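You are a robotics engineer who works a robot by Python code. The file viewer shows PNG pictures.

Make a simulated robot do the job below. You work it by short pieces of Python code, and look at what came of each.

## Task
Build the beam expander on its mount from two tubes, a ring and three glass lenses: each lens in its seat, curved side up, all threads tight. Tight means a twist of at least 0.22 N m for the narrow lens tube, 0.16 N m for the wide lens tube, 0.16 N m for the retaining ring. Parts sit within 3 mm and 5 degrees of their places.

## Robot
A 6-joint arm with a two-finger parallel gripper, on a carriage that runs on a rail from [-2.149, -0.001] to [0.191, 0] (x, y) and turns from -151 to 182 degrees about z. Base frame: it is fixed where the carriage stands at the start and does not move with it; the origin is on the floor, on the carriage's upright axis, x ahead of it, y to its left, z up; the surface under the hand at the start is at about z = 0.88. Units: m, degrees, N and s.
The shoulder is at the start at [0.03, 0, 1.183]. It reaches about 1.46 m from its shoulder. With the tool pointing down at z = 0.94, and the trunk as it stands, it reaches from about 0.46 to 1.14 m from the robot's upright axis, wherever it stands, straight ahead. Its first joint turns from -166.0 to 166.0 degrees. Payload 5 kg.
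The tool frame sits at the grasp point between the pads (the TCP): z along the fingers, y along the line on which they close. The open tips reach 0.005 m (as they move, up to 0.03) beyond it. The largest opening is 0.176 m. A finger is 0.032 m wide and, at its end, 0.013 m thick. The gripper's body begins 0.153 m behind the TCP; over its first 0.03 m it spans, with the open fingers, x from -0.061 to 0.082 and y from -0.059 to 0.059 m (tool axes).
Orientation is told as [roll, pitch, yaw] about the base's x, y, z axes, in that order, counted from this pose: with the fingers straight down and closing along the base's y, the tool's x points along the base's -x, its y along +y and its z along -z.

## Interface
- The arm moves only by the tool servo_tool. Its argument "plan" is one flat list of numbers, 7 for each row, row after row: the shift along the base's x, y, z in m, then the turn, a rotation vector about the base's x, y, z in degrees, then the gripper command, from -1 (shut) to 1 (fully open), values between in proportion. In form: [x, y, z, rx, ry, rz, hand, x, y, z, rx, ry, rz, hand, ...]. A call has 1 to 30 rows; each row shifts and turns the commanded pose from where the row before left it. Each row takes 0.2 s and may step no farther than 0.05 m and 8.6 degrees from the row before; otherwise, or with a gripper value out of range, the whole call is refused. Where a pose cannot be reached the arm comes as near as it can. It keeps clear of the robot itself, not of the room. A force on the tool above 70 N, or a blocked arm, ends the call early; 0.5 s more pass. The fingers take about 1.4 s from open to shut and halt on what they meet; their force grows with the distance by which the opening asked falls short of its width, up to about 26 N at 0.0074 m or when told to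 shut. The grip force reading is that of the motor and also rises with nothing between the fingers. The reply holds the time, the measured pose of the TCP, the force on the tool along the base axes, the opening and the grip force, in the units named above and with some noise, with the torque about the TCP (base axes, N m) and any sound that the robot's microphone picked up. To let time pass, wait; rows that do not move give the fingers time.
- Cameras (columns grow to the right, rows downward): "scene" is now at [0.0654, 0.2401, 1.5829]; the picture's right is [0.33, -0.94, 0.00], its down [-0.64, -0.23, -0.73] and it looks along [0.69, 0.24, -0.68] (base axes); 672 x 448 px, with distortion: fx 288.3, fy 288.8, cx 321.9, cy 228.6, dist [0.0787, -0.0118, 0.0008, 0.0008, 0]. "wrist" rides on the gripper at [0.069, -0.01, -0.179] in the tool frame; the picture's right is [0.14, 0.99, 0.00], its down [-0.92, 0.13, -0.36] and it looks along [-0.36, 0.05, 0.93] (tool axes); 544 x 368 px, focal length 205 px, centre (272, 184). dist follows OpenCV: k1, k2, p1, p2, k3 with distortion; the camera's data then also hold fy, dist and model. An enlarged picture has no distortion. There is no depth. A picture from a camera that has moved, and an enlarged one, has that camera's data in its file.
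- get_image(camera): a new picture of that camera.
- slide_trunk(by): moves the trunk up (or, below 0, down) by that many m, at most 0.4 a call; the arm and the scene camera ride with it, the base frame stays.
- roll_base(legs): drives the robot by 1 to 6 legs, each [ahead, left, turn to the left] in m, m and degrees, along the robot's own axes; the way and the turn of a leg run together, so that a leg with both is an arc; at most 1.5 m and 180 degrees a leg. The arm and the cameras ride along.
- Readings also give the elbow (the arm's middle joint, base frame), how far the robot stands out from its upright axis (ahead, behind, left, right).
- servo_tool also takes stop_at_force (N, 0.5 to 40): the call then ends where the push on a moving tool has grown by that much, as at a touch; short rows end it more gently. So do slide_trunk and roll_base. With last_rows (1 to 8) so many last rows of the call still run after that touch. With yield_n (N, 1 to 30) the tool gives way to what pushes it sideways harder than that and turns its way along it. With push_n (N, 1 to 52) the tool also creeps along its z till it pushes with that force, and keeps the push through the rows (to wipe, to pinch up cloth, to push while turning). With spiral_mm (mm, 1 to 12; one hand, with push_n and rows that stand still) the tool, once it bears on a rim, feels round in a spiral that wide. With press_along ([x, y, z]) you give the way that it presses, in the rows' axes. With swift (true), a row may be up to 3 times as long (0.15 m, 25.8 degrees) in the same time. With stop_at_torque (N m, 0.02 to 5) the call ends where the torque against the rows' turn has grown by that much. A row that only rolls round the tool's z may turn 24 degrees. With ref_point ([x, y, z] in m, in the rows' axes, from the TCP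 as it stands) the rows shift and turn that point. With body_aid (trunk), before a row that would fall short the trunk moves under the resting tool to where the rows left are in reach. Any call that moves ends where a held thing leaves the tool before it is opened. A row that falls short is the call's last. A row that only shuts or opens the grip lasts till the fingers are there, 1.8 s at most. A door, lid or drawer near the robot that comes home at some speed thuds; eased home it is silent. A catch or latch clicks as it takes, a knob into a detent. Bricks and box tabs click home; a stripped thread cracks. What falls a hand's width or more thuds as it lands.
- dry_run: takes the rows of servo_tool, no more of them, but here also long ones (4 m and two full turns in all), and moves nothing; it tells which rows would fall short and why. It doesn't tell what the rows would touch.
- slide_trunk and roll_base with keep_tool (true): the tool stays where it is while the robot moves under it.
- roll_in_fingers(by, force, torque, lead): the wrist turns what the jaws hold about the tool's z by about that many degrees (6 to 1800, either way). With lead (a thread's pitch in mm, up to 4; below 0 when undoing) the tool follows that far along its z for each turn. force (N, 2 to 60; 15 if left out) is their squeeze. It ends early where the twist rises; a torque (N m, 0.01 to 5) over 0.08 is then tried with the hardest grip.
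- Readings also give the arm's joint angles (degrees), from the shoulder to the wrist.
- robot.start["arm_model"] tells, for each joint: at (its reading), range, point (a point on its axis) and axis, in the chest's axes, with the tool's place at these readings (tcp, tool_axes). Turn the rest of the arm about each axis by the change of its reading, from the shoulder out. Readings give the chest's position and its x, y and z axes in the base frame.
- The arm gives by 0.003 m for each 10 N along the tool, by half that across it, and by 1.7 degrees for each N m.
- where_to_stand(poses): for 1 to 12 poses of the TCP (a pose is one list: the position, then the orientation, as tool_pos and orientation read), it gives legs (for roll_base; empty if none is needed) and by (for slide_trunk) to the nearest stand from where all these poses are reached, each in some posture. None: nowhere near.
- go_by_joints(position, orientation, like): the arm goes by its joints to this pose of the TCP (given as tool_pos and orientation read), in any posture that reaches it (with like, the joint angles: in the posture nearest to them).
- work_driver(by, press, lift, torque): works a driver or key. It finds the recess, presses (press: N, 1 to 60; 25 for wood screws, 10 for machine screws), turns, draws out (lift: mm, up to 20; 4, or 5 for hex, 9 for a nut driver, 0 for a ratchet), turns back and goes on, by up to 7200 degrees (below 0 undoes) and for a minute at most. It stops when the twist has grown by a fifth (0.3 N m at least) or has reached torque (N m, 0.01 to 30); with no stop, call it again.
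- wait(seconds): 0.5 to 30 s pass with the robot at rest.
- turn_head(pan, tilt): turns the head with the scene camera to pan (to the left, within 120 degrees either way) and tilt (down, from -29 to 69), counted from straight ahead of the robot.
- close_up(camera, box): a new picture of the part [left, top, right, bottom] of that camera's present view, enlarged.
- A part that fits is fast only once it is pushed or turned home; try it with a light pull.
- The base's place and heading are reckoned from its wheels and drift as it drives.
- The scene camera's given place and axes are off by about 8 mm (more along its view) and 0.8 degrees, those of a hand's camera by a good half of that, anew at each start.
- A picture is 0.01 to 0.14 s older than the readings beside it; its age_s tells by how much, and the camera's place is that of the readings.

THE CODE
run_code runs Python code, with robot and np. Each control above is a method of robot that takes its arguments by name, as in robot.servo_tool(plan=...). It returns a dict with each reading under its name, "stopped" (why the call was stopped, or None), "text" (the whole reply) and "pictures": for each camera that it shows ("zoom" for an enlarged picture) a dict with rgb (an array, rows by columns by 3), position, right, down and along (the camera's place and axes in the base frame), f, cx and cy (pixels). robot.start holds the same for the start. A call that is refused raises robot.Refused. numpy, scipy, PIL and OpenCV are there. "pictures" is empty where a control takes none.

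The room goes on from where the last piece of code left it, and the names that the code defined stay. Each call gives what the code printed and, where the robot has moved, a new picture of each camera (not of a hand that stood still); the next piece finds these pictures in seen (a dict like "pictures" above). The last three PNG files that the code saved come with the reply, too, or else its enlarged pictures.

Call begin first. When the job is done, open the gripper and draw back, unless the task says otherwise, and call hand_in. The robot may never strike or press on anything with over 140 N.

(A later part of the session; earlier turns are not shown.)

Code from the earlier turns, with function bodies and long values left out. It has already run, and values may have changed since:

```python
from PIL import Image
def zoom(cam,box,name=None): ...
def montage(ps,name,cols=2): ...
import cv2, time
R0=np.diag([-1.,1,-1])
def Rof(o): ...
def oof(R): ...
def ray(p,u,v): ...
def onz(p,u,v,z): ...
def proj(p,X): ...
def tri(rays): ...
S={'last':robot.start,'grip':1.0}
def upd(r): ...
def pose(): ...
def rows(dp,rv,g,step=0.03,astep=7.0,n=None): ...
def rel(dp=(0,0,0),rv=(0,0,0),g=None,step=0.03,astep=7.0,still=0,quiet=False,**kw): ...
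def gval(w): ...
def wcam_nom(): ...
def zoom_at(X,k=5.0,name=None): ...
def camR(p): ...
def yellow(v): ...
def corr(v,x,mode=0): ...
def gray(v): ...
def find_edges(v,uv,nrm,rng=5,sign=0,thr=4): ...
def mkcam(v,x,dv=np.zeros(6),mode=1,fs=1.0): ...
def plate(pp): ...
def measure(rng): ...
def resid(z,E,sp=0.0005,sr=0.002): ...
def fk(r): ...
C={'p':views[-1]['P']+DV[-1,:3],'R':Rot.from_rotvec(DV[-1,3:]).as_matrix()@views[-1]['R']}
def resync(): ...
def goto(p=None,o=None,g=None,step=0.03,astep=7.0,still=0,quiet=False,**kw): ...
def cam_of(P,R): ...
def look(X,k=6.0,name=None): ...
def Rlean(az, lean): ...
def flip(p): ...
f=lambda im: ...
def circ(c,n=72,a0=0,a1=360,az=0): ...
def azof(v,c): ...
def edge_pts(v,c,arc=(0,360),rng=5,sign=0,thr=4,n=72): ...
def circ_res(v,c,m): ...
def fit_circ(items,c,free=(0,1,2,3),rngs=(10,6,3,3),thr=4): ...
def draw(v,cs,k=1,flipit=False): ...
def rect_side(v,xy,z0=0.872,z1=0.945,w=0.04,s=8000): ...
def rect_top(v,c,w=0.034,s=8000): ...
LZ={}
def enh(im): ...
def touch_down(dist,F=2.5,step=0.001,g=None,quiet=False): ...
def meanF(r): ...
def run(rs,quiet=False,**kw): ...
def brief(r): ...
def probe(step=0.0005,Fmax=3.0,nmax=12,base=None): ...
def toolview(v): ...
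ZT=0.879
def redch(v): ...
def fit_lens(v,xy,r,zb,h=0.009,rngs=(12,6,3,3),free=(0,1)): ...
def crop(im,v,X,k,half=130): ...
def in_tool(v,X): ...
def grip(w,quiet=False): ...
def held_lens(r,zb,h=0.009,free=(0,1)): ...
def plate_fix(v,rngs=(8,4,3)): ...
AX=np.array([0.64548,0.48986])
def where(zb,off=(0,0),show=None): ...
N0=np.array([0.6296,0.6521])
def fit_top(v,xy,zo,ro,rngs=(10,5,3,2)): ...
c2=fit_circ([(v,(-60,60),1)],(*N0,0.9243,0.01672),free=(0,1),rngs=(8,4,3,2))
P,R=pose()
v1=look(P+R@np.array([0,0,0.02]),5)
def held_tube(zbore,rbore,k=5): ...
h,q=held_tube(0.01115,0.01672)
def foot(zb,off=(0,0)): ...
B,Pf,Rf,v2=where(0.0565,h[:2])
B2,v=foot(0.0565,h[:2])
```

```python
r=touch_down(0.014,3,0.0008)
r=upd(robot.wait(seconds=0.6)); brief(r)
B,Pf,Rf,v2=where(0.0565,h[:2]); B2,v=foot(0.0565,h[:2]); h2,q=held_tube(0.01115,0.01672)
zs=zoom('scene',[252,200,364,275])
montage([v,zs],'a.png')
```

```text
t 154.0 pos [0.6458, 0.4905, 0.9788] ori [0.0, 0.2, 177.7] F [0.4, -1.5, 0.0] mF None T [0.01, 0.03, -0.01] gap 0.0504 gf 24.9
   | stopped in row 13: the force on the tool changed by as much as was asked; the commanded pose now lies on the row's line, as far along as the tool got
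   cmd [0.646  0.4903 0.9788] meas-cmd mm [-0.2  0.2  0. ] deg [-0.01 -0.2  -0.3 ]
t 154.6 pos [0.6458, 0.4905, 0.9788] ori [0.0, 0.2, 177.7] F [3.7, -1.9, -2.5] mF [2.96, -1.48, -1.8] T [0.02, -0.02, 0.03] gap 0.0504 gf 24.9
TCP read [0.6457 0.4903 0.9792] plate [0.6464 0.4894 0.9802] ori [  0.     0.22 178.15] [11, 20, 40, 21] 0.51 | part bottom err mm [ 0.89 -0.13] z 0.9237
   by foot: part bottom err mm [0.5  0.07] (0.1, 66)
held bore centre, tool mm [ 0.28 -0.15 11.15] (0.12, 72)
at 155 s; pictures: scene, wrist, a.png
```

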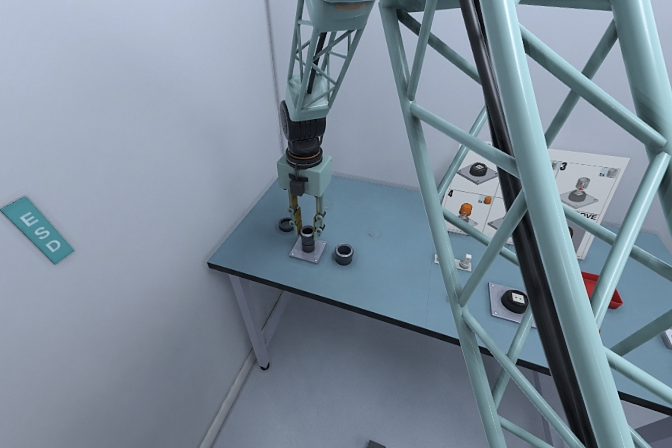

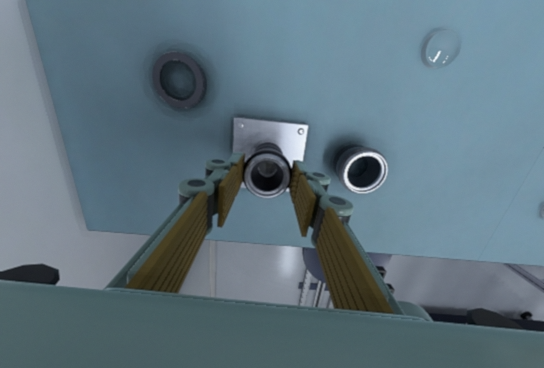

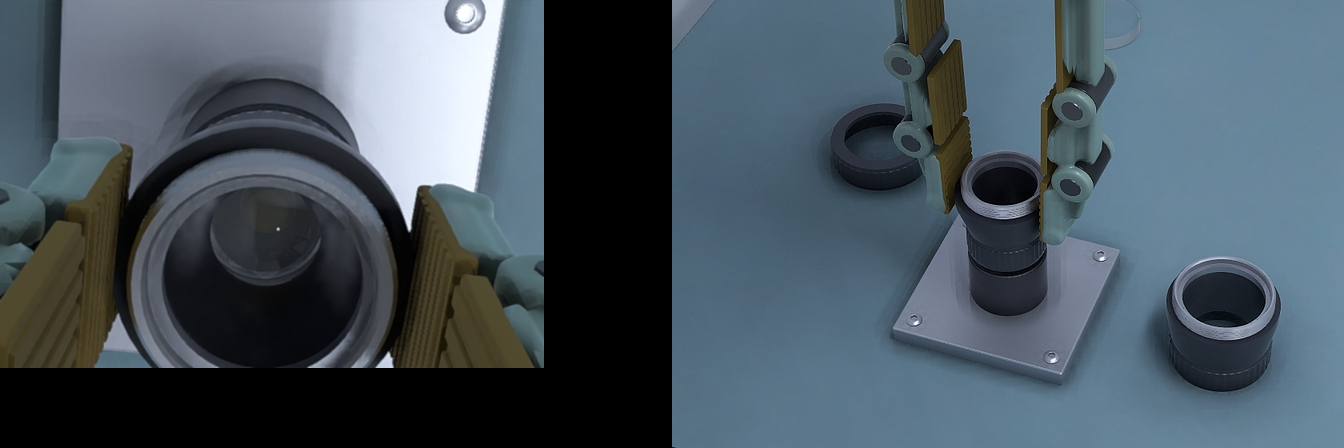

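```python
def turn(deg,per=10,push=3,tq=0.12,**kw):
    n=int(round(abs(deg)/per)); g=S['grip']
    if push: kw['push_n']=push
    p0=C['p'].copy()
    r=run([[0,0,0,0,0,-deg/n,g]]*n,stop_at_torque=tq,**kw)
    return r
r=turn(60)
r=upd(robot.wait(seconds=0.6)); brief(r)
```

```text
t 156.2 pos [0.6455, 0.4902, 0.9785] ori [-0.2, 0.4, 117.9] F [3.7, -2.3, 2.6] mF None T [-0.07, 0.0, 0.03] gap 0.0504 gf 24.7
   cmd [0.6455 0.4902 0.9785] meas-cmd mm [0. 0. 0.] deg [0. 0. 0.]
t 156.8 pos [0.6455, 0.4902, 0.9785] ori [-0.2, 0.4, 117.9] F [4.6, -2.6, 1.6] mF [4.08, -3.21, 1.95] T [-0.08, -0.01, -0.01] gap 0.0504 gf 24.7
at 157 s; pictures: scene, wrist
```

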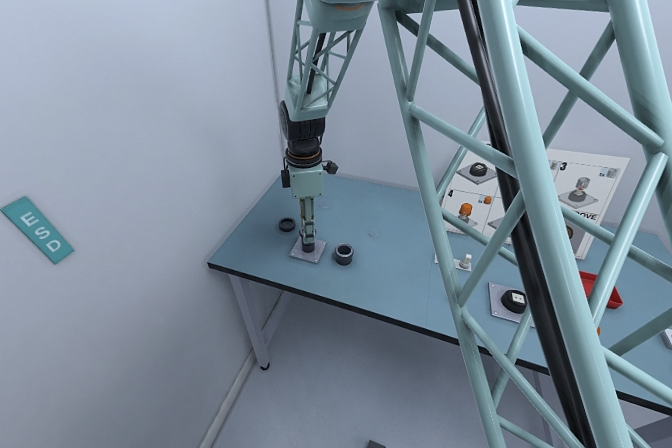

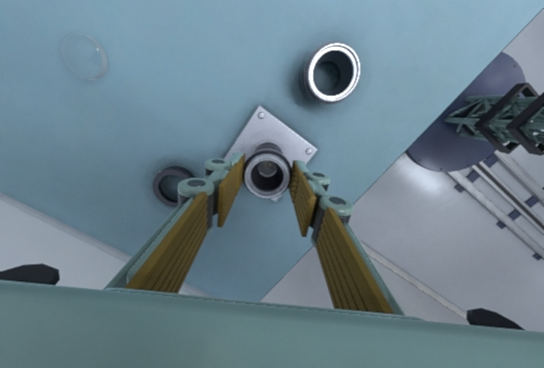

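```python
def ease(k=0.00014,thr=1.5):
    r=upd(robot.wait(seconds=0.6)); F=meanF(r)
    if np.linalg.norm(F[:2])>thr:
        rel([F[0]*k,F[1]*k,0],still=2,quiet=True); r=upd(robot.wait(seconds=0.6)); print('  eased',F,'->',meanF(r),r['tool_pos'],r['orientation'],r['ft_torque'])
    else: print('  F',F,r['ft_torque'])
ease()
for i in range(4):
    r=turn(60,quiet=True)
    if r['stopped']: break
    ease()
print(S['last']['joint angles'])
```

```text
eased [ 4.45 -2.92  2.14] -> [ 0.8  -0.68  2.51] [0.6456, 0.4902, 0.9785] [-0.1, 0.3, 118.0] [-0.06, 0.02, -0.05]
t 160.4 pos [0.645, 0.4908, 0.9794] ori [-0.2, 0.1, 58.0] F [0.0, 0.6, 2.0] mF None T [0.0, -0.01, 0.02] gap 0.0504 gf 25.3
   cmd [0.645  0.4908 0.9794] meas-cmd mm [0. 0. 0.] deg [0. 0. 0.]
  F [-0.04  0.11  2.83] [-0.01, -0.02, 0.05]
t 162.7 pos [0.6448, 0.4912, 0.9792] ori [0.0, 0.2, -2.0] F [-0.4, -0.7, 0.8] mF None T [0.0, -0.01, 0.01] gap 0.0504 gf 24.9
   cmd [0.6448 0.4912 0.9792] meas-cmd mm [0. 0. 0.] deg [0. 0. 0.]
  F [-0.12  0.23  0.12] [-0.01, -0.04, -0.06]
t 165.0 pos [0.6453, 0.4904, 0.9789] ori [-0.2, 0.2, -62.2] F [0.3, 0.1, 0.4] mF None T [0.0, 0.01, 0.04] gap 0.0504 gf 24.8
   cmd [0.6453 0.4904 0.9789] meas-cmd mm [0. 0. 0.] deg [0. 0. 0.]
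  F [0.58 0.05 0.12] [-0.02, 0.0, -0.04]
t 167.4 pos [0.6456, 0.4904, 0.9787] ori [-0.1, 0.0, -122.4] F [3.8, 1.2, -0.7] mF None T [-0.04, 0.04, 0.01] gap 0.0504 gf 25.2
   cmd [0.6456 0.4904 0.9787] meas-cmd mm [0. 0. 0.] deg [0. 0. 0.]
  eased [3.61 0.61 0.12] -> [-0.16 -0.41  0.23] [0.6457, 0.4904, 0.9787] [-0.1, 0.1, -122.1] [0.02, -0.01, -0.03]
[-38.5, 40.4, 0.0, 100.5, 0.1, 39.0, 160.6]
at 169 s; pictures: scene, wrist
```

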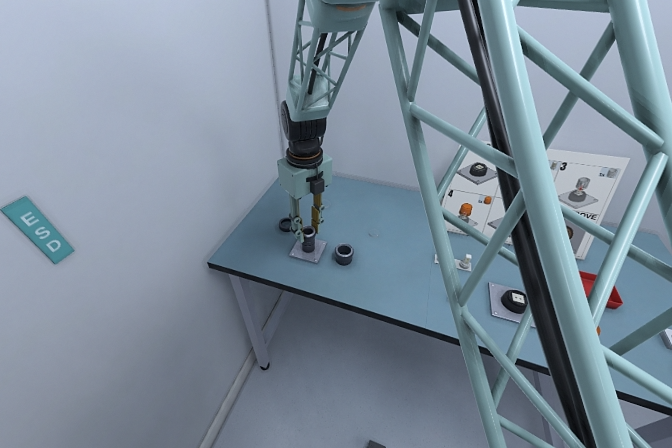

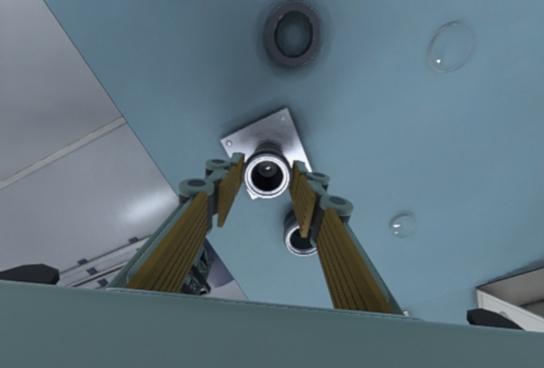

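```python
zs2=zoom('scene',[252,200,364,275])
f=lambda p: cv2.resize((255*(p['rgb'][130:340,250:420]/255.)**0.65).astype(np.uint8),None,fx=3.5,fy=3.5,interpolation=cv2.INTER_CUBIC)
montage([f(zs),f(zs2)],'a.png')
B,Pf,Rf,v2=where(0.0565,h[:2]); h2,q=held_tube(0.01115,0.01672)
```

```text
TCP read [0.6461 0.4915 0.979 ] plate [0.646  0.4899 0.9792] ori [  -0.07    0.11 -122.01] [17, 39, 39, 7] 0.38 | part bottom err mm [0.17 0.13] z 0.9227
held bore centre, tool mm [ 0.2  -0.17 11.15] (0.07, 72)
at 169 s; pictures: a.png
```

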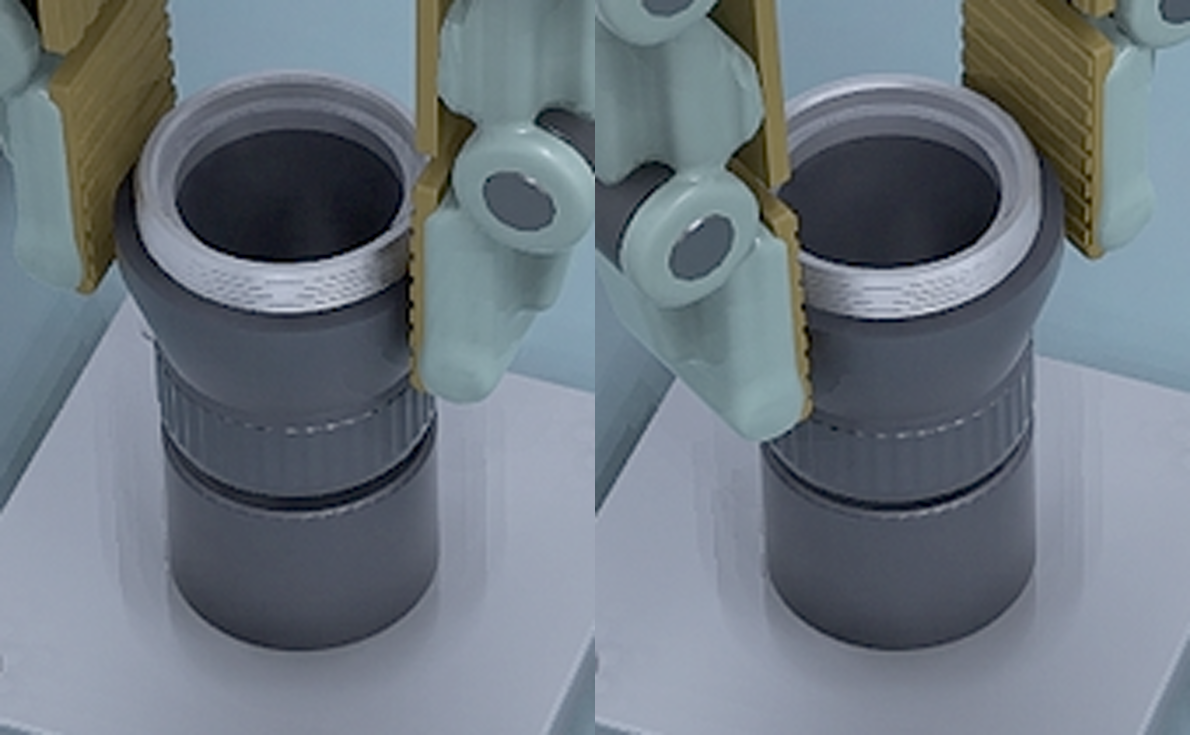

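```python
grip(0.060,True)
rel([0,0,0],[0,0,150],astep=8,still=2)
r=upd(robot.roll_in_fingers(by=400,force=18,torque=0.30,lead=1.5)); brief(r); resync(); print(r['joint angles'])
zs3=zoom('scene',[252,200,364,275])
montage([f(zs2),f(zs3)],'a.png')
```

```text
t 175.2 pos [0.6456, 0.4905, 0.9783] ori [0.2, 0.1, 28.0] F [-0.6, -0.2, -0.2] mF [0.11, 0.15, -0.01] T [0.0, 0.05, 0.03] gap 0.0599 gf 0.0
   cmd [0.6461 0.4905 0.9787] meas-cmd mm [-0.5  0.  -0.4] deg [0.22 0.23 0.4 ]
t 201.2 pos [0.6449, 0.4904, 0.9778] ori [0.2, 0.0, -12.4] F [-0.7, 0.4, 0.5] mF [0.09, -0.17, 0.2] T [-0.01, 0.0, 0.0] gap 0.0645 gf 0.0
   | fingers rolled: 400.0
   | strokes: 4
[-38.5, 40.5, 0.0, 100.7, 0.2, 38.6, 50.7]
at 201 s; pictures: scene, wrist, a.png
```

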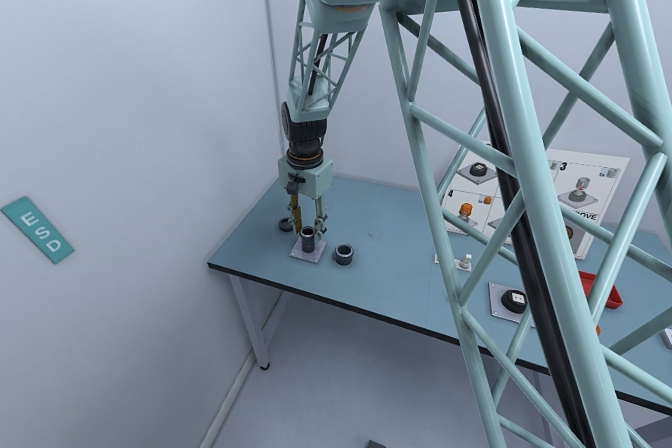

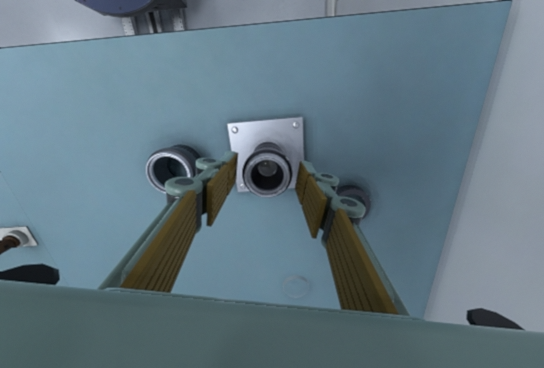

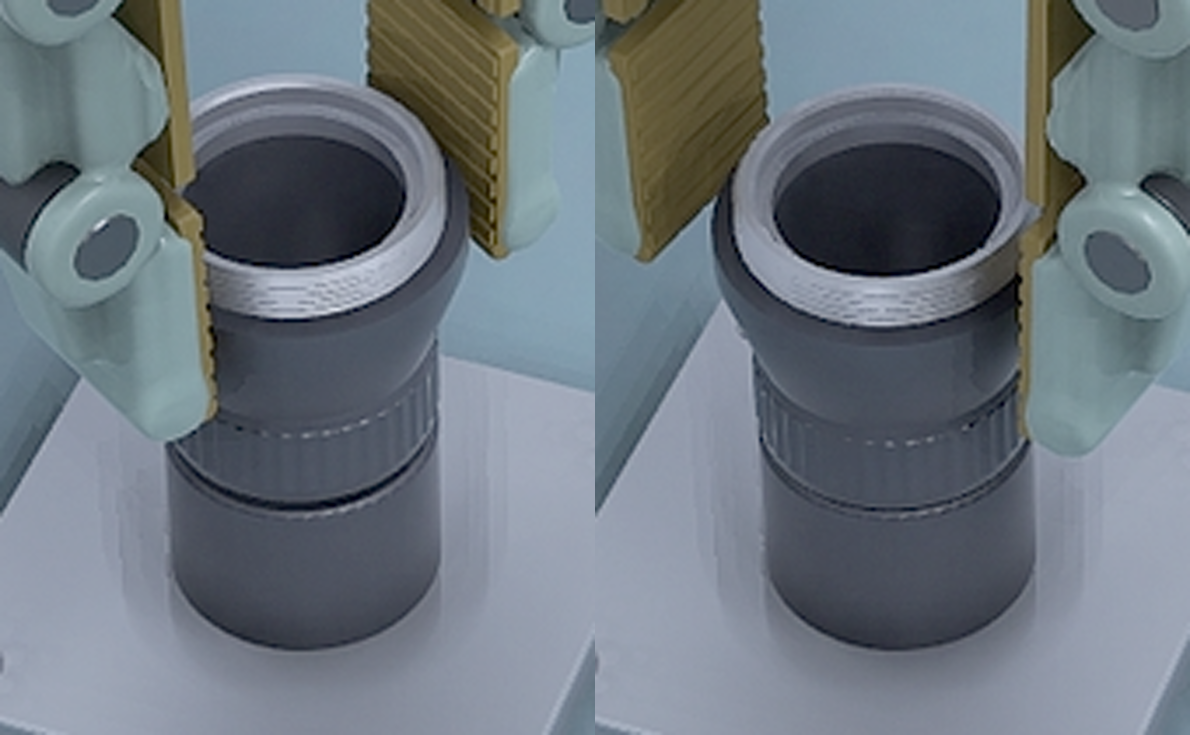

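```python
r=upd(robot.roll_in_fingers(by=480,force=18,torque=0.30,lead=1.5)); brief(r); resync(); print(r['joint angles'])
zs4=zoom('scene',[252,200,364,275])
montage([f(zs3),f(zs4)],'a.png')
```

```text
t 233.7 pos [0.6448, 0.491, 0.9756] ori [0.6, 0.0, -25.6] F [1.3, 0.1, -0.6] mF [-0.02, -0.17, 0.01] T [0.0, 0.01, 0.01] gap 0.0647 gf 0.0
   | fingers rolled: 412.0
   | strokes: 5
   | stopped: the twist at the wrist rose to the torque asked for
[-38.5, 40.5, 0.0, 101.0, 0.4, 38.2, 63.8]
at 234 s; pictures: scene, wrist, a.png
```

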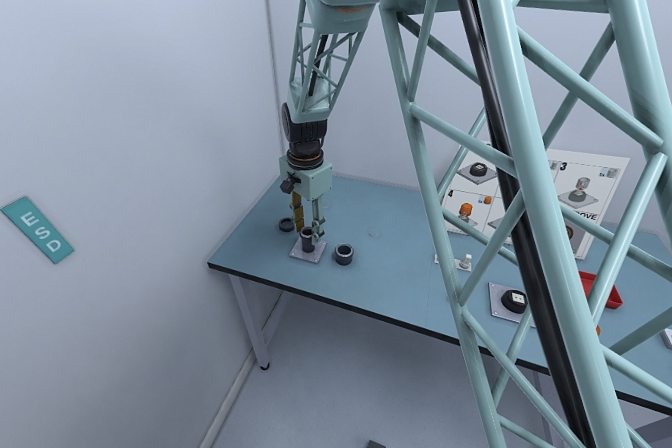

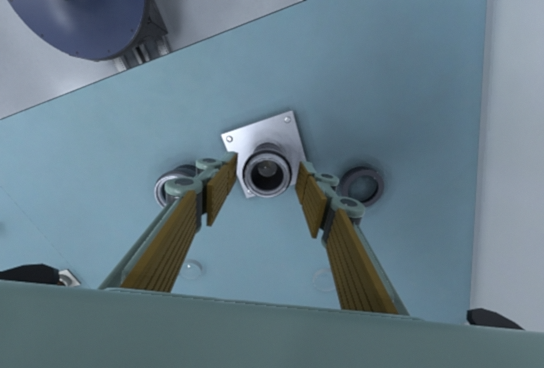

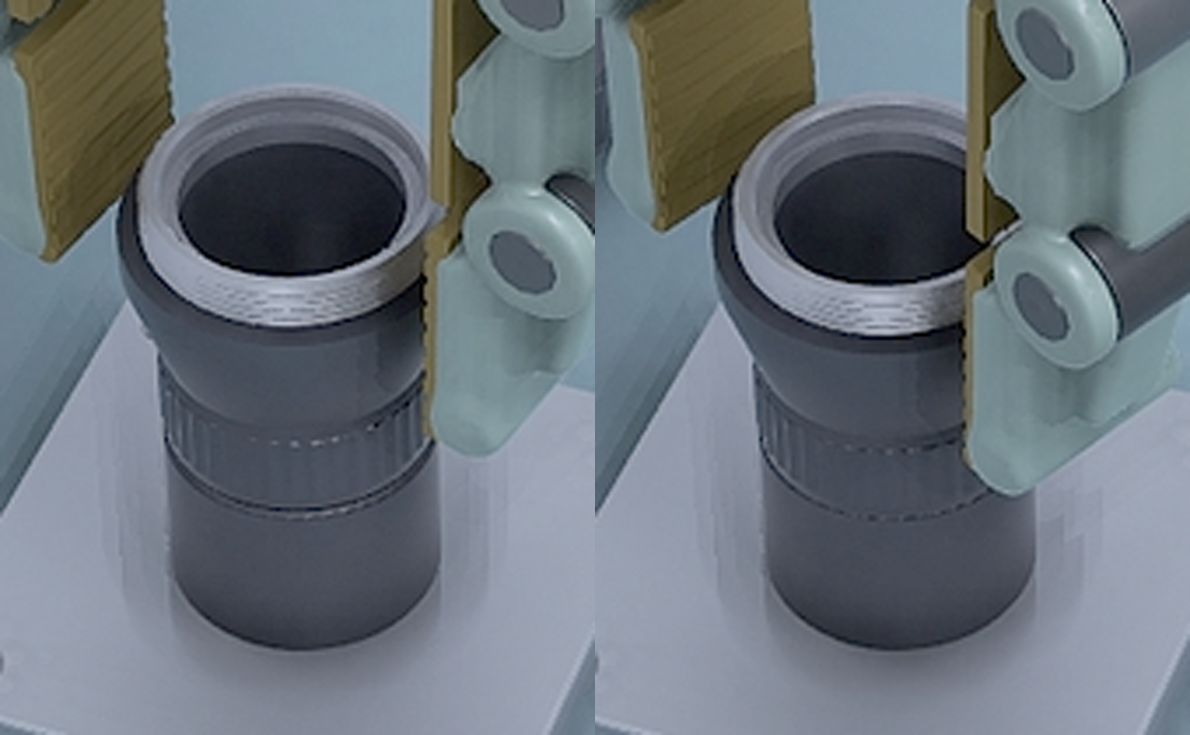

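```python
def avgT(n=5):
    T=[];F=[]
    for i in range(n):
        r=upd(robot.wait(seconds=0.5)); T.append(r['ft_torque']); F.append(meanF(r))
    return np.mean(T,0),np.mean(F,0)
def check_torque(target,step=0.35,nmax=14):
    T0,F0=avgT(6); print('free T',T0.round(3),F0.round(1))
    grip(0,True); ease()
    T,F=avgT(4); print('gripped T',T.round(3),F.round(1),S['last']['orientation'],S['last']['finger_gap'])
    tot=0
    for i in range(nmax):
        r=rel([0,0,0],[0,0,-step],still=1,quiet=True); tot+=step
        T,F=avgT(4); print('  turned %.2f'%tot,'Tz %.3f'%(T[2]-T0[2]),'F',F.round(1),'yaw',S['last']['orientation'][2], [l for l in r['text'].split('\n') if 'sound' in l or 'heard' in l])
        if T[2]-T0[2]>target: break
    return T[2]-T0[2]
check_torque(0.26)
grip(0.066)
```

```text
free T [ 0.005 -0.003  0.005] [ 0.1 -0.   0. ]
  F [-0.08 -0.13  0.49] [0.02, 0.03, -0.04]
gripped T [-0.003 -0.015  0.012] [-0.2 -0.   0. ] [0.6, 0.0, -25.6] 0.0513
  turned 0.35 Tz 0.120 F [ 0.1 -0.3 -0. ] yaw -25.9 []
  turned 0.70 Tz 0.130 F [0.1 0.2 0.1] yaw -26.3 []
  turned 1.05 Tz 0.135 F [ 0.1 -0.2  0.1] yaw -26.5 []
  turned 1.40 Tz 0.115 F [ 0.  -0.2  0.1] yaw -27.0 []
  turned 1.75 Tz 0.125 F [ 0.  -0.2 -0. ] yaw -27.2 []
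  turned 2.10 Tz 0.160 F [-0.   0.  -0.1] yaw -27.4 []
  turned 2.45 Tz 0.112 F [ 0.  -0.1  0.1] yaw -27.8 []
  turned 2.80 Tz 0.120 F [-0.1 -0.2  0.1] yaw -28.2 []
  turned 3.15 Tz 0.135 F [-0.  -0.1 -0. ] yaw -28.5 []
  turned 3.50 Tz 0.163 F [-0.1 -0.1 -0.1] yaw -28.9 []
  turned 3.85 Tz 0.122 F [-0.1 -0.2  0.1] yaw -29.2 []
  turned 4.20 Tz 0.098 F [-0.  -0.2 -0. ] yaw -29.5 []
  turned 4.55 Tz 0.142 F [ 0.1 -0.3 -0.1] yaw -30.0 []
  turned 4.90 Tz 0.085 F [-0.1 -0.2  0.1] yaw -30.3 []
t 278.0 pos [0.6448, 0.491, 0.9756] ori [0.3, 0.0, -30.8] F [0.6, 0.4, 0.1] mF [0.08, -0.1, 0.05] T [-0.01, 0.02, 0.0] gap 0.0655 gf 0.0
   cmd [0.6448 0.491  0.9756] meas-cmd mm [0. 0. 0.] deg [-0.26  0.15 -0.3 ]
at 278 s; pictures: scene, wrist
```

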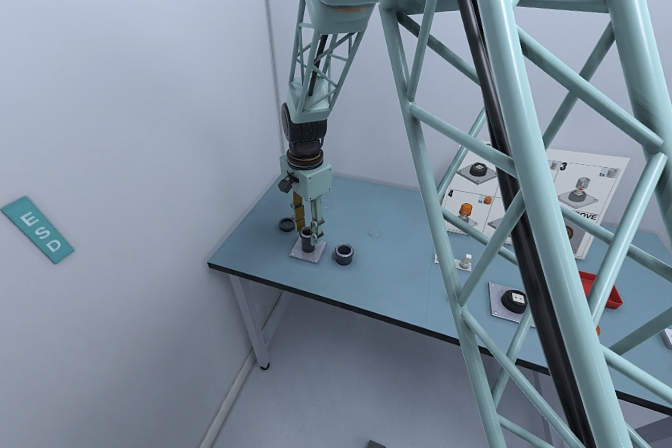

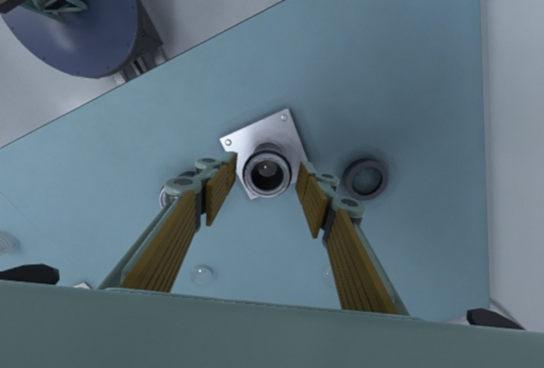

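```python
zs5=zoom('scene',[252,200,364,275])
f2=lambda p: cv2.resize(enh(p['rgb'][235:290,290:380]),None,fx=12,fy=8,interpolation=cv2.INTER_CUBIC)
montage([f2(zs4),f2(zs5)],'a.png',1)
```

```text
at 278 s; pictures: a.png
```

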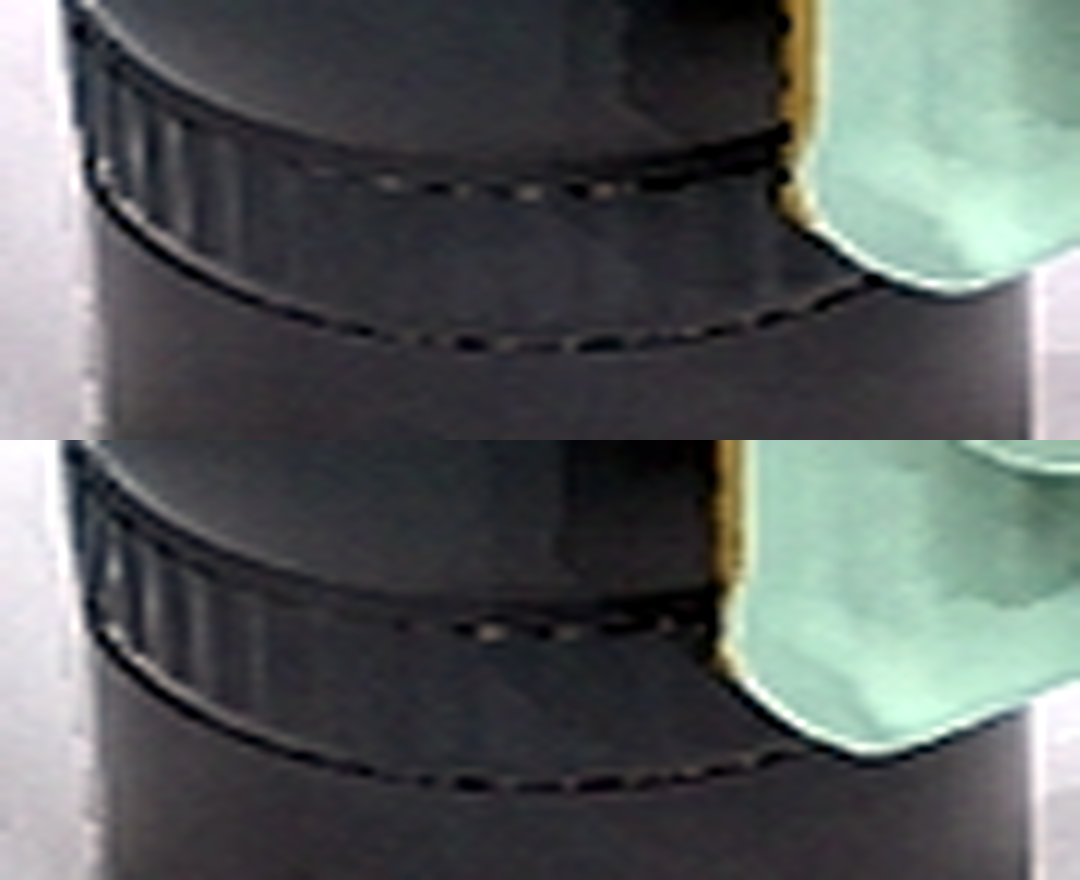

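```python
grip(0,True); ease()
def tstep(step,n=1,nw=5):
    r=run([[0,0,0,0,0,-step/n,S['grip']]]*n,quiet=True); ts=[r['ft_torque'][2]]; t0=r['time_s']; ex=[l for l in r['text'].split('\n') if any(w in l for w in('sound','hear','crack','click'))]
    for i in range(nw):
        r=upd(robot.wait(seconds=0.5)); ts.append(r['ft_torque'][2]); ex+=[l for l in r['text'].split('\n') if any(w in l for w in('sound','hear','crack','click'))]
    print('yaw',r['orientation'][2],'Tz',ts,'mean %.3f'%np.mean(ts[1:]),'F',meanF(r),'gap',r['finger_gap'],ex); return np.mean(ts[1:]),ts[0]
for i in range(5):
    m,t0=tstep(2.0,4)
    if m>0.25 or t0>0.36: break
```

```text
F [-0.1  -0.08  0.03] [-0.01, -0.01, 0.01]
yaw -32.2 Tz [0.46, 0.28, 0.18, 0.14, 0.14, 0.12] mean 0.172 F [-0.1   0.    0.24] gap 0.0516 []
at 284 s; pictures: scene, wrist
```

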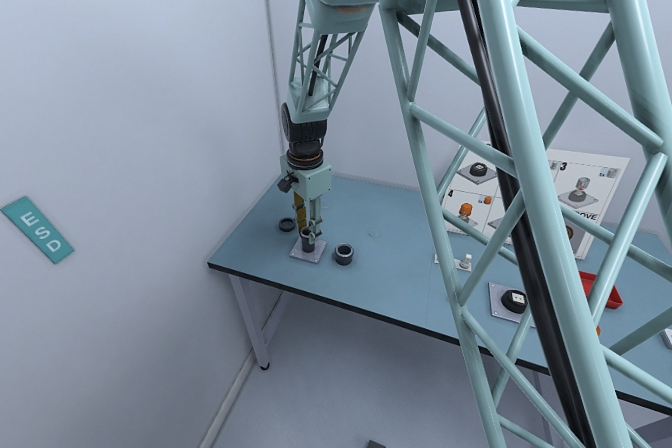

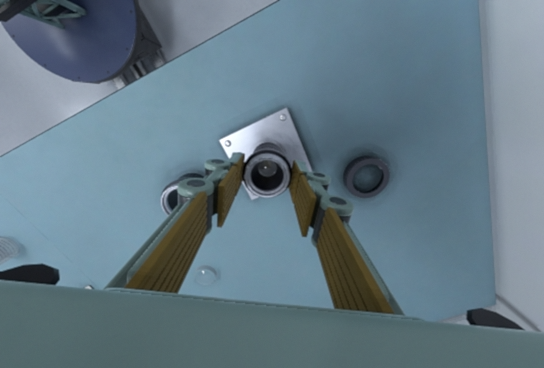

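```python
for i in range(3):
    r=upd(robot.wait(seconds=3)); T,F=avgT(5); print(T.round(3),F.round(2),r['orientation'],r['joint angles'])
B,Pf,Rf,v2=where(0.0565,h[:2])
zs6=zoom('scene',[252,200,364,275])
P,R=pose(); w6=look(P+R@np.array([0.02,0,0.05]),6)
montage([f2(zs5),f2(zs6)],'a.png',1)
Image.fromarray(cv2.resize((255*(w6['rgb']/255.)**0.6).astype(np.uint8),None,fx=2,fy=2,interpolation=cv2.INTER_CUBIC)).save('b.png')
```

```text
[-0.012 -0.006  0.1  ] [-0.06 -0.03  0.07] [0.4, 0.1, -32.2] [-38.5, 40.5, 0.0, 101.0, 0.2, 38.1, 70.6]
[0.006 0.006 0.068] [-0.22 -0.06 -0.06] [0.4, 0.1, -32.3] [-38.5, 40.5, 0.0, 101.0, 0.2, 38.1, 70.6]
[ 0.006 -0.002  0.04 ] [-0.16  0.11 -0.02] [0.4, 0.1, -32.3] [-38.5, 40.5, 0.0, 101.0, 0.2, 38.1, 70.7]
TCP read [0.6451 0.4913 0.9755] plate [0.6453 0.4897 0.9751] ori [  0.45   0.08 -32.3 ] [33, 39, 15, 15] 0.15 | part bottom err mm [ 0.03 -0.11] z 0.9186
at 301 s; pictures: scene, wrist, a.png, b.png
```

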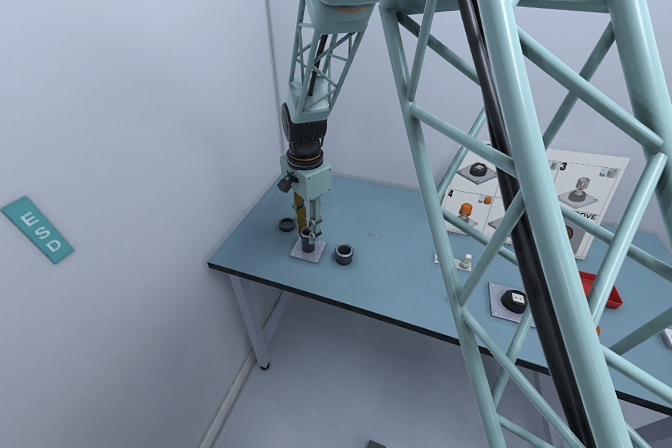

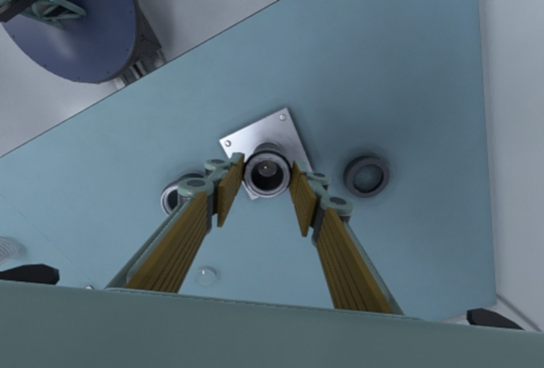

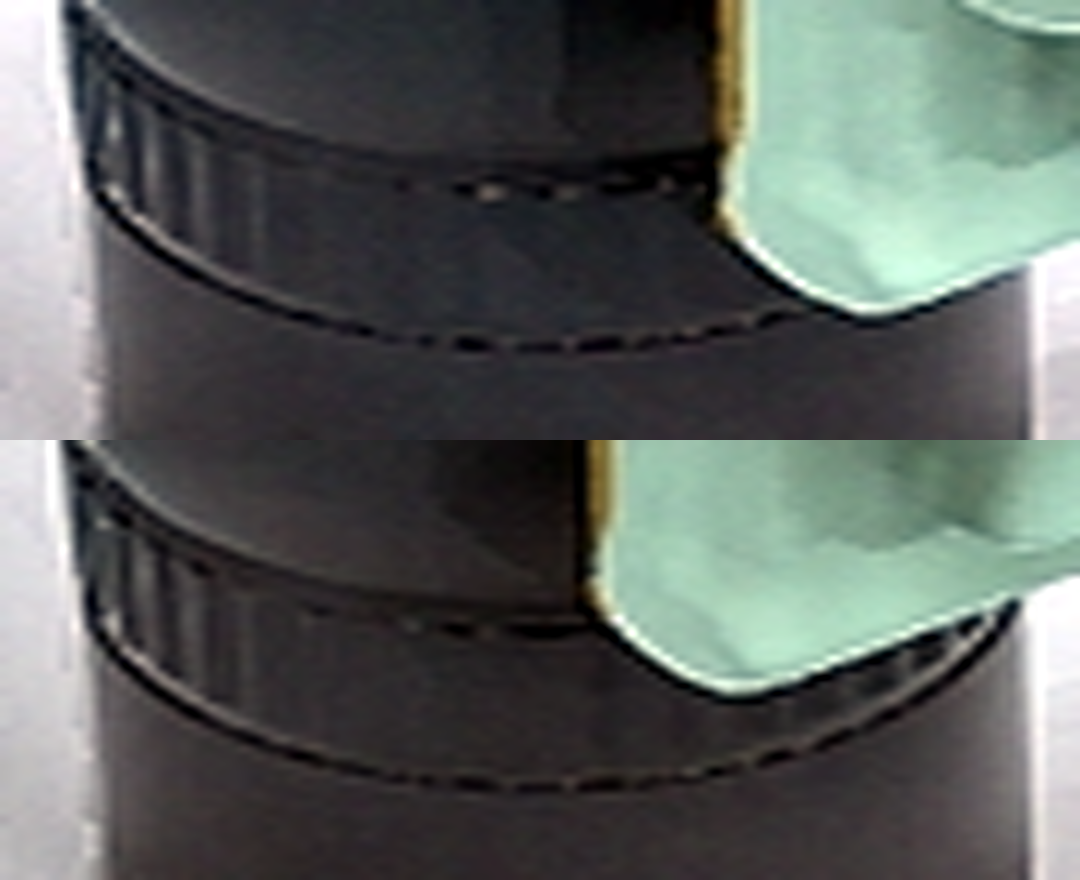

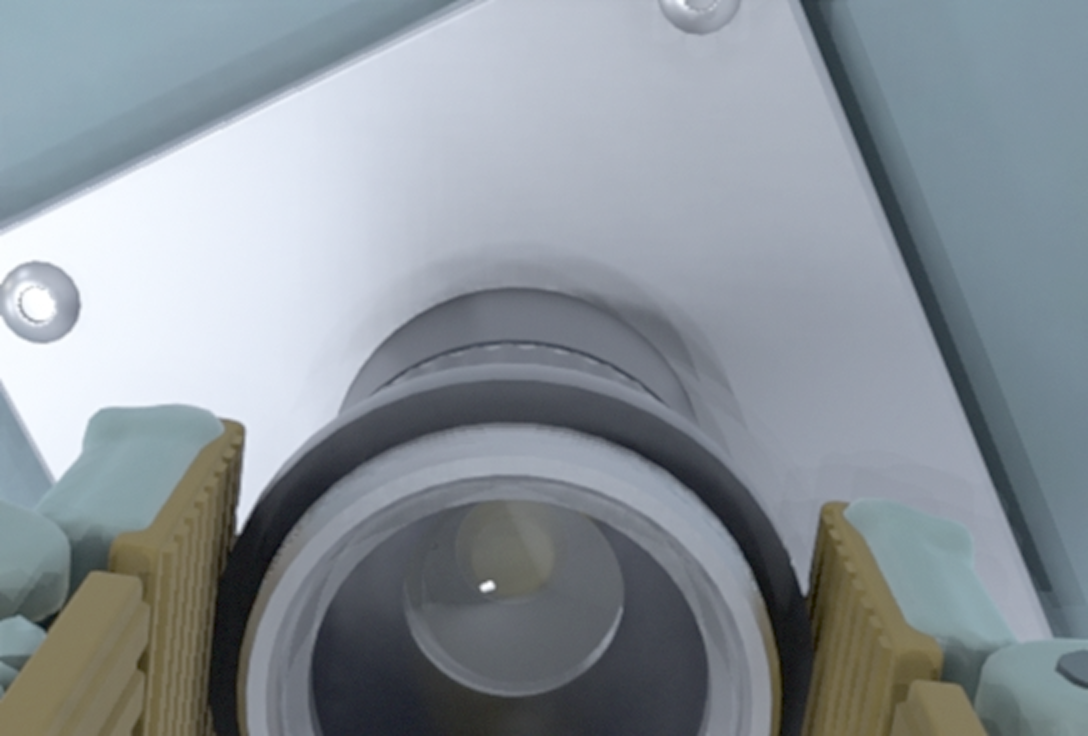

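```python
for i in range(10):
    m,t0=tstep(-2.0,4,3)
    if abs(t0)<0.06 and i>2: break
```

```text
yaw -30.8 Tz [-0.28, -0.12, -0.1, -0.05] mean -0.090 F [-0.09  0.09 -0.06] gap 0.0512 []
yaw -28.7 Tz [-0.21, -0.1, -0.09, -0.04] mean -0.077 F [-0.39 -0.1   0.29] gap 0.0512 []
yaw -26.7 Tz [-0.17, -0.15, -0.09, -0.05] mean -0.097 F [ 0.45 -0.07 -0.49] gap 0.0512 []
yaw -24.5 Tz [-0.24, -0.16, -0.03, -0.02] mean -0.070 F [-0.23 -0.09  0.16] gap 0.0509 []
yaw -22.7 Tz [-0.33, -0.2, -0.1, -0.04] mean -0.113 F [ 0.28 -0.03  0.05] gap 0.0509 []
yaw -20.7 Tz [-0.37, -0.1, -0.1, -0.11] mean -0.103 F [0.17 0.18 0.18] gap 0.0509 []
yaw -18.8 Tz [-0.33, -0.19, -0.1, -0.06] mean -0.117 F [ 0.1   0.08 -0.22] gap 0.0509 []
yaw -16.8 Tz [-0.22, -0.31, -0.07, -0.08] mean -0.153 F [0.12 0.2  0.35] gap 0.0509 []
yaw -14.7 Tz [-0.21, -0.29, -0.09, -0.04] mean -0.140 F [ 0.08 -0.32 -0.02] gap 0.0509 []
yaw -12.7 Tz [-0.32, -0.13, -0.04, -0.1] mean -0.090 F [ 0.41  0.08 -0.08] gap 0.0509 []
at 325 s; pictures: scene, wrist
```

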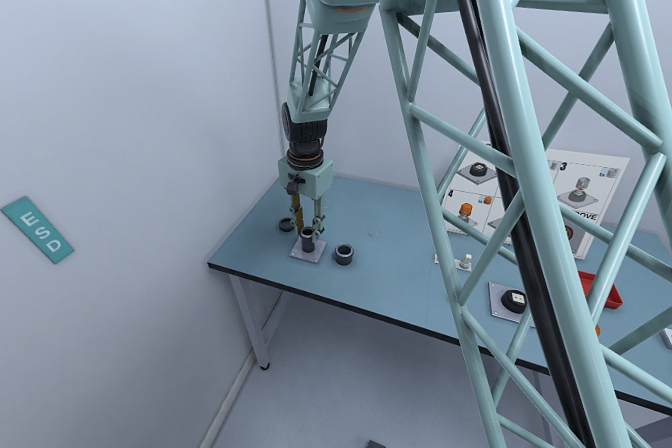

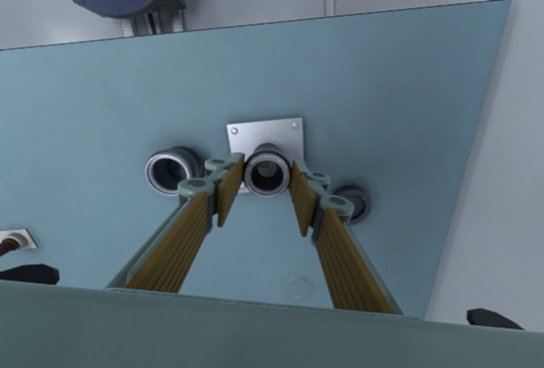

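```python
def unwrap_tool(zt,rs,angs,k=6):
    P,R=pose(); v=look(P+R@np.array([0.02,0,0.05]),k); q=toolview(v)
    A,RR=np.meshgrid(np.radians(angs),rs)
    X=np.c_[(RR*np.cos(A)).ravel(),(RR*np.sin(A)).ravel(),np.full(A.size,zt)]
    uv=proj(q,X).reshape(*A.shape,2).astype(np.float32)-0.5
    return cv2.remap(v['rgb'],uv[...,0],uv[...,1],cv2.INTER_CUBIC)
angs=np.arange(-40,40,0.08); rs=np.arange(0.0235,0.0185,-0.00005)
U=[unwrap_tool(0.054,rs,angs)]
for st in (-2,-2,2,2,2):
    tstep(st,4,3); U.append(unwrap_tool(0.054,rs,angs))
Image.fromarray(enh(np.vstack(U))).save('a.png')
```

```text
yaw -10.7 Tz [-0.32, -0.15, -0.12, -0.04] mean -0.103 F [ 0.29 -0.39  0.09] gap 0.0509 []
yaw -8.6 Tz [-0.33, -0.13, -0.22, -0.12] mean -0.157 F [0.14 0.04 0.11] gap 0.0509 []
yaw -10.7 Tz [0.36, 0.2, 0.14, 0.05] mean 0.130 F [-0.43 -0.22 -0.18] gap 0.0509 []
yaw -12.3 Tz [0.39, 0.23, 0.15, 0.1] mean 0.160 F [ 0.   -0.21  0.26] gap 0.0509 []
yaw -14.4 Tz [0.41, 0.25, 0.13, 0.05] mean 0.143 F [0.21 0.03 0.07] gap 0.0509 []
at 338 s; pictures: scene, wrist, a.png
```

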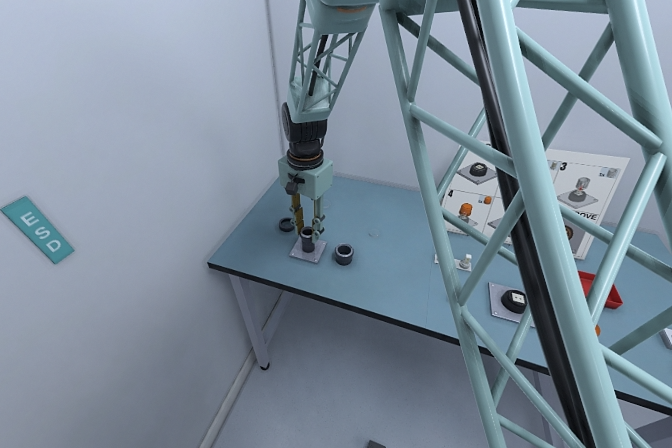

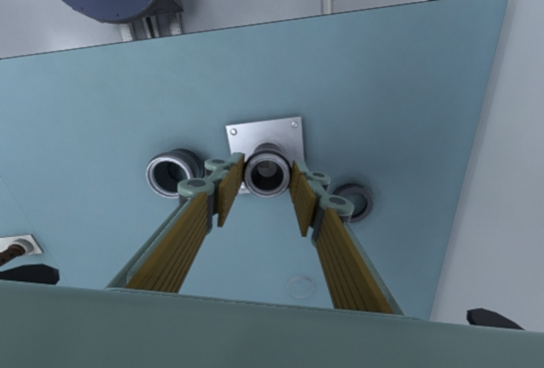

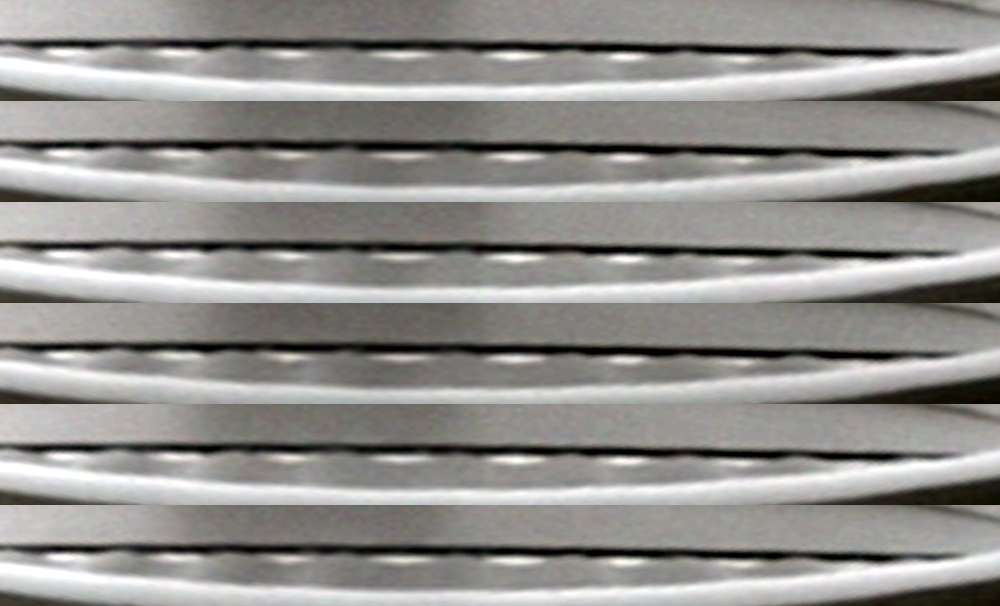

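```python
def tstep2(step,n,lim,nw=3):
    r=upd(robot.servo_tool(plan=[0,0,0,0,0,-step/n,S['grip']]*n,stop_at_torque=lim)); resync()
    ts=[r['ft_torque'][2]]; st=r['stopped']; ex=[l for l in r['text'].split('\n') if any(w in l for w in('sound','hear','crack','click'))]
    for i in range(nw):
        r=upd(robot.wait(seconds=0.5)); ts.append(r['ft_torque'][2])
    print('yaw',r['orientation'][2],'Tz',ts,'F',meanF(r),'STOP' if st else '',ex); return ts,st
for i in range(12):
    ts,st=tstep2(-10,5,0.5)
    if st or abs(ts[0])<0.05 and i>1: break
```

```text
yaw -4.7 Tz [-0.29, -0.06, -0.04, 0.02] F [-0.08  0.19  0.18]  []
yaw 5.4 Tz [-0.21, -0.15, -0.04, -0.05] F [ 0.32 -0.05 -0.62]  []
yaw 15.2 Tz [-0.2, -0.08, 0.02, 0.0] F [0.51 0.04 0.27]  []
yaw 25.6 Tz [-0.16, -0.01, -0.06, -0.01] F [0.25 0.04 0.32]  []
yaw 35.2 Tz [-0.14, -0.04, -0.05, 0.01] F [-0.22 -0.16  0.47]  []
yaw 45.3 Tz [-0.07, 0.0, -0.01, 0.02] F [ 0.31 -0.03  0.32]  []
yaw 55.1 Tz [-0.08, -0.03, 0.01, 0.05] F [ 1.49 -3.24  0.03]  []
yaw 65.2 Tz [-0.03, 0.01, -0.03, 0.0] F [-0.3   0.28  0.12]  []
at 361 s; pictures: scene, wrist
```

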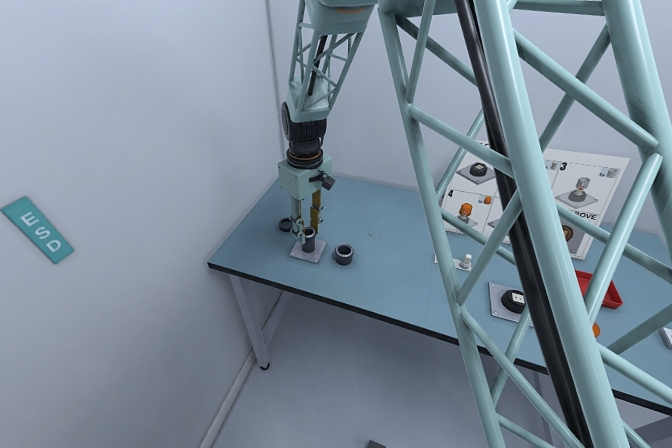

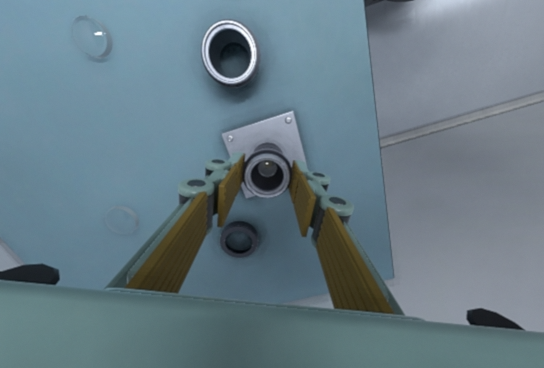

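```python
for i in range(8):
    ts,st=tstep2(10,5,0.5,1)
    if st: break
r=upd(robot.wait(seconds=0.5)); brief(r)
```

```text
yaw 55.5 Tz [0.03, -0.02] F [ 0.15 -0.2   0.12]  []
yaw 45.4 Tz [0.09, 0.09] F [ 0.44 -0.21  0.15]  []
yaw 35.7 Tz [0.11, 0.08] F [ 0.24 -0.17  0.59]  []
yaw 25.7 Tz [0.18, 0.13] F [0.25 0.06 0.02]  []
yaw 15.6 Tz [0.23, 0.18] F [ 0.33  0.37 -0.01]  []
yaw 5.8 Tz [0.26, 0.1] F [ 0.14 -0.37  0.29]  []
yaw -4.4 Tz [0.29, 0.15] F [-0.26  0.03 -0.2 ]  []
yaw -14.1 Tz [0.39, 0.29] F [ 0.33 -0.06  0.38]  []
t 375.9 pos [0.6448, 0.491, 0.9756] ori [0.3, 0.2, -14.2] F [-0.8, -0.3, -0.3] mF [0.19, -0.12, -0.18] T [0.02, -0.01, 0.16] gap 0.0509 gf 24.2
at 376 s; pictures: scene, wrist
```

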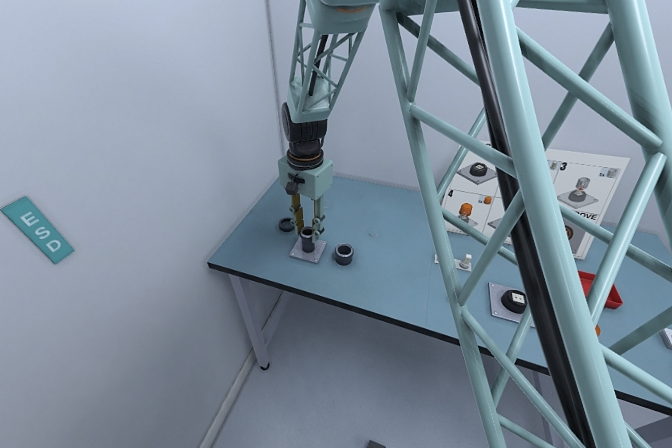

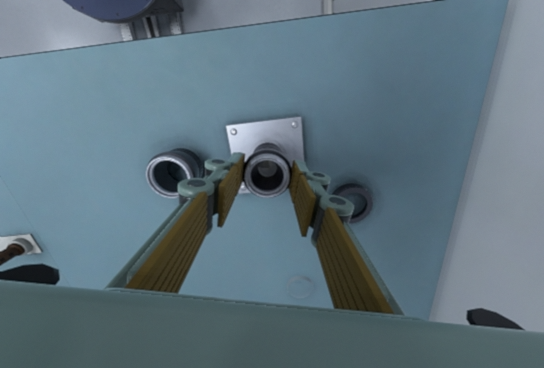

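```python
grip(0.066,True)
rel([0,0,0.03],step=0.01,quiet=True); resync()
goto([AX[0],AX[1],1.04],[0,0,0],quiet=True)
r=upd(robot.wait(seconds=0.5)); print(r['orientation'])
# top view of the new seat
goto([AX[0]+0.069,AX[1]+0.005,1.04],still=3,quiet=True); va=look([*AX,0.96])
ML=LZ['mid'][:2]
goto([ML[0],ML[1],1.04],g=gval(0.050),quiet=True)
goto([ML[0],ML[1],0.94],step=0.02,still=3)
v=look([*ML,0.884]); p=fit_lens(v,ML,0.0187,ZT,free=(0,1,2,3)); print(p,v['P']); p=p[0]
montage([va,draw(v,[(p[0],p[1],ZT,p[2]),(p[0],p[1],ZT+p[3],p[2])])],'a.png')
```

```text
[0.2, -0.3, 0.3]
t 384.6 pos [0.7918, 0.3024, 0.9385] ori [0.1, -0.2, 0.3] F [-0.6, -0.2, 0.6] mF [0.29, -0.01, -0.52] T [0.04, -0.01, 0.01] gap 0.0499 gf 0.0
   cmd [0.7912 0.3041 0.94  ] meas-cmd mm [ 0.6 -1.7 -1.5] deg [ 0.1 -0.2  0.3]
(array([0.7919, 0.304 , 0.019 , 0.0088]), 0.07, 50, 40) [0.7919 0.3033 0.9393]
at 385 s; pictures: scene, wrist, a.png
```

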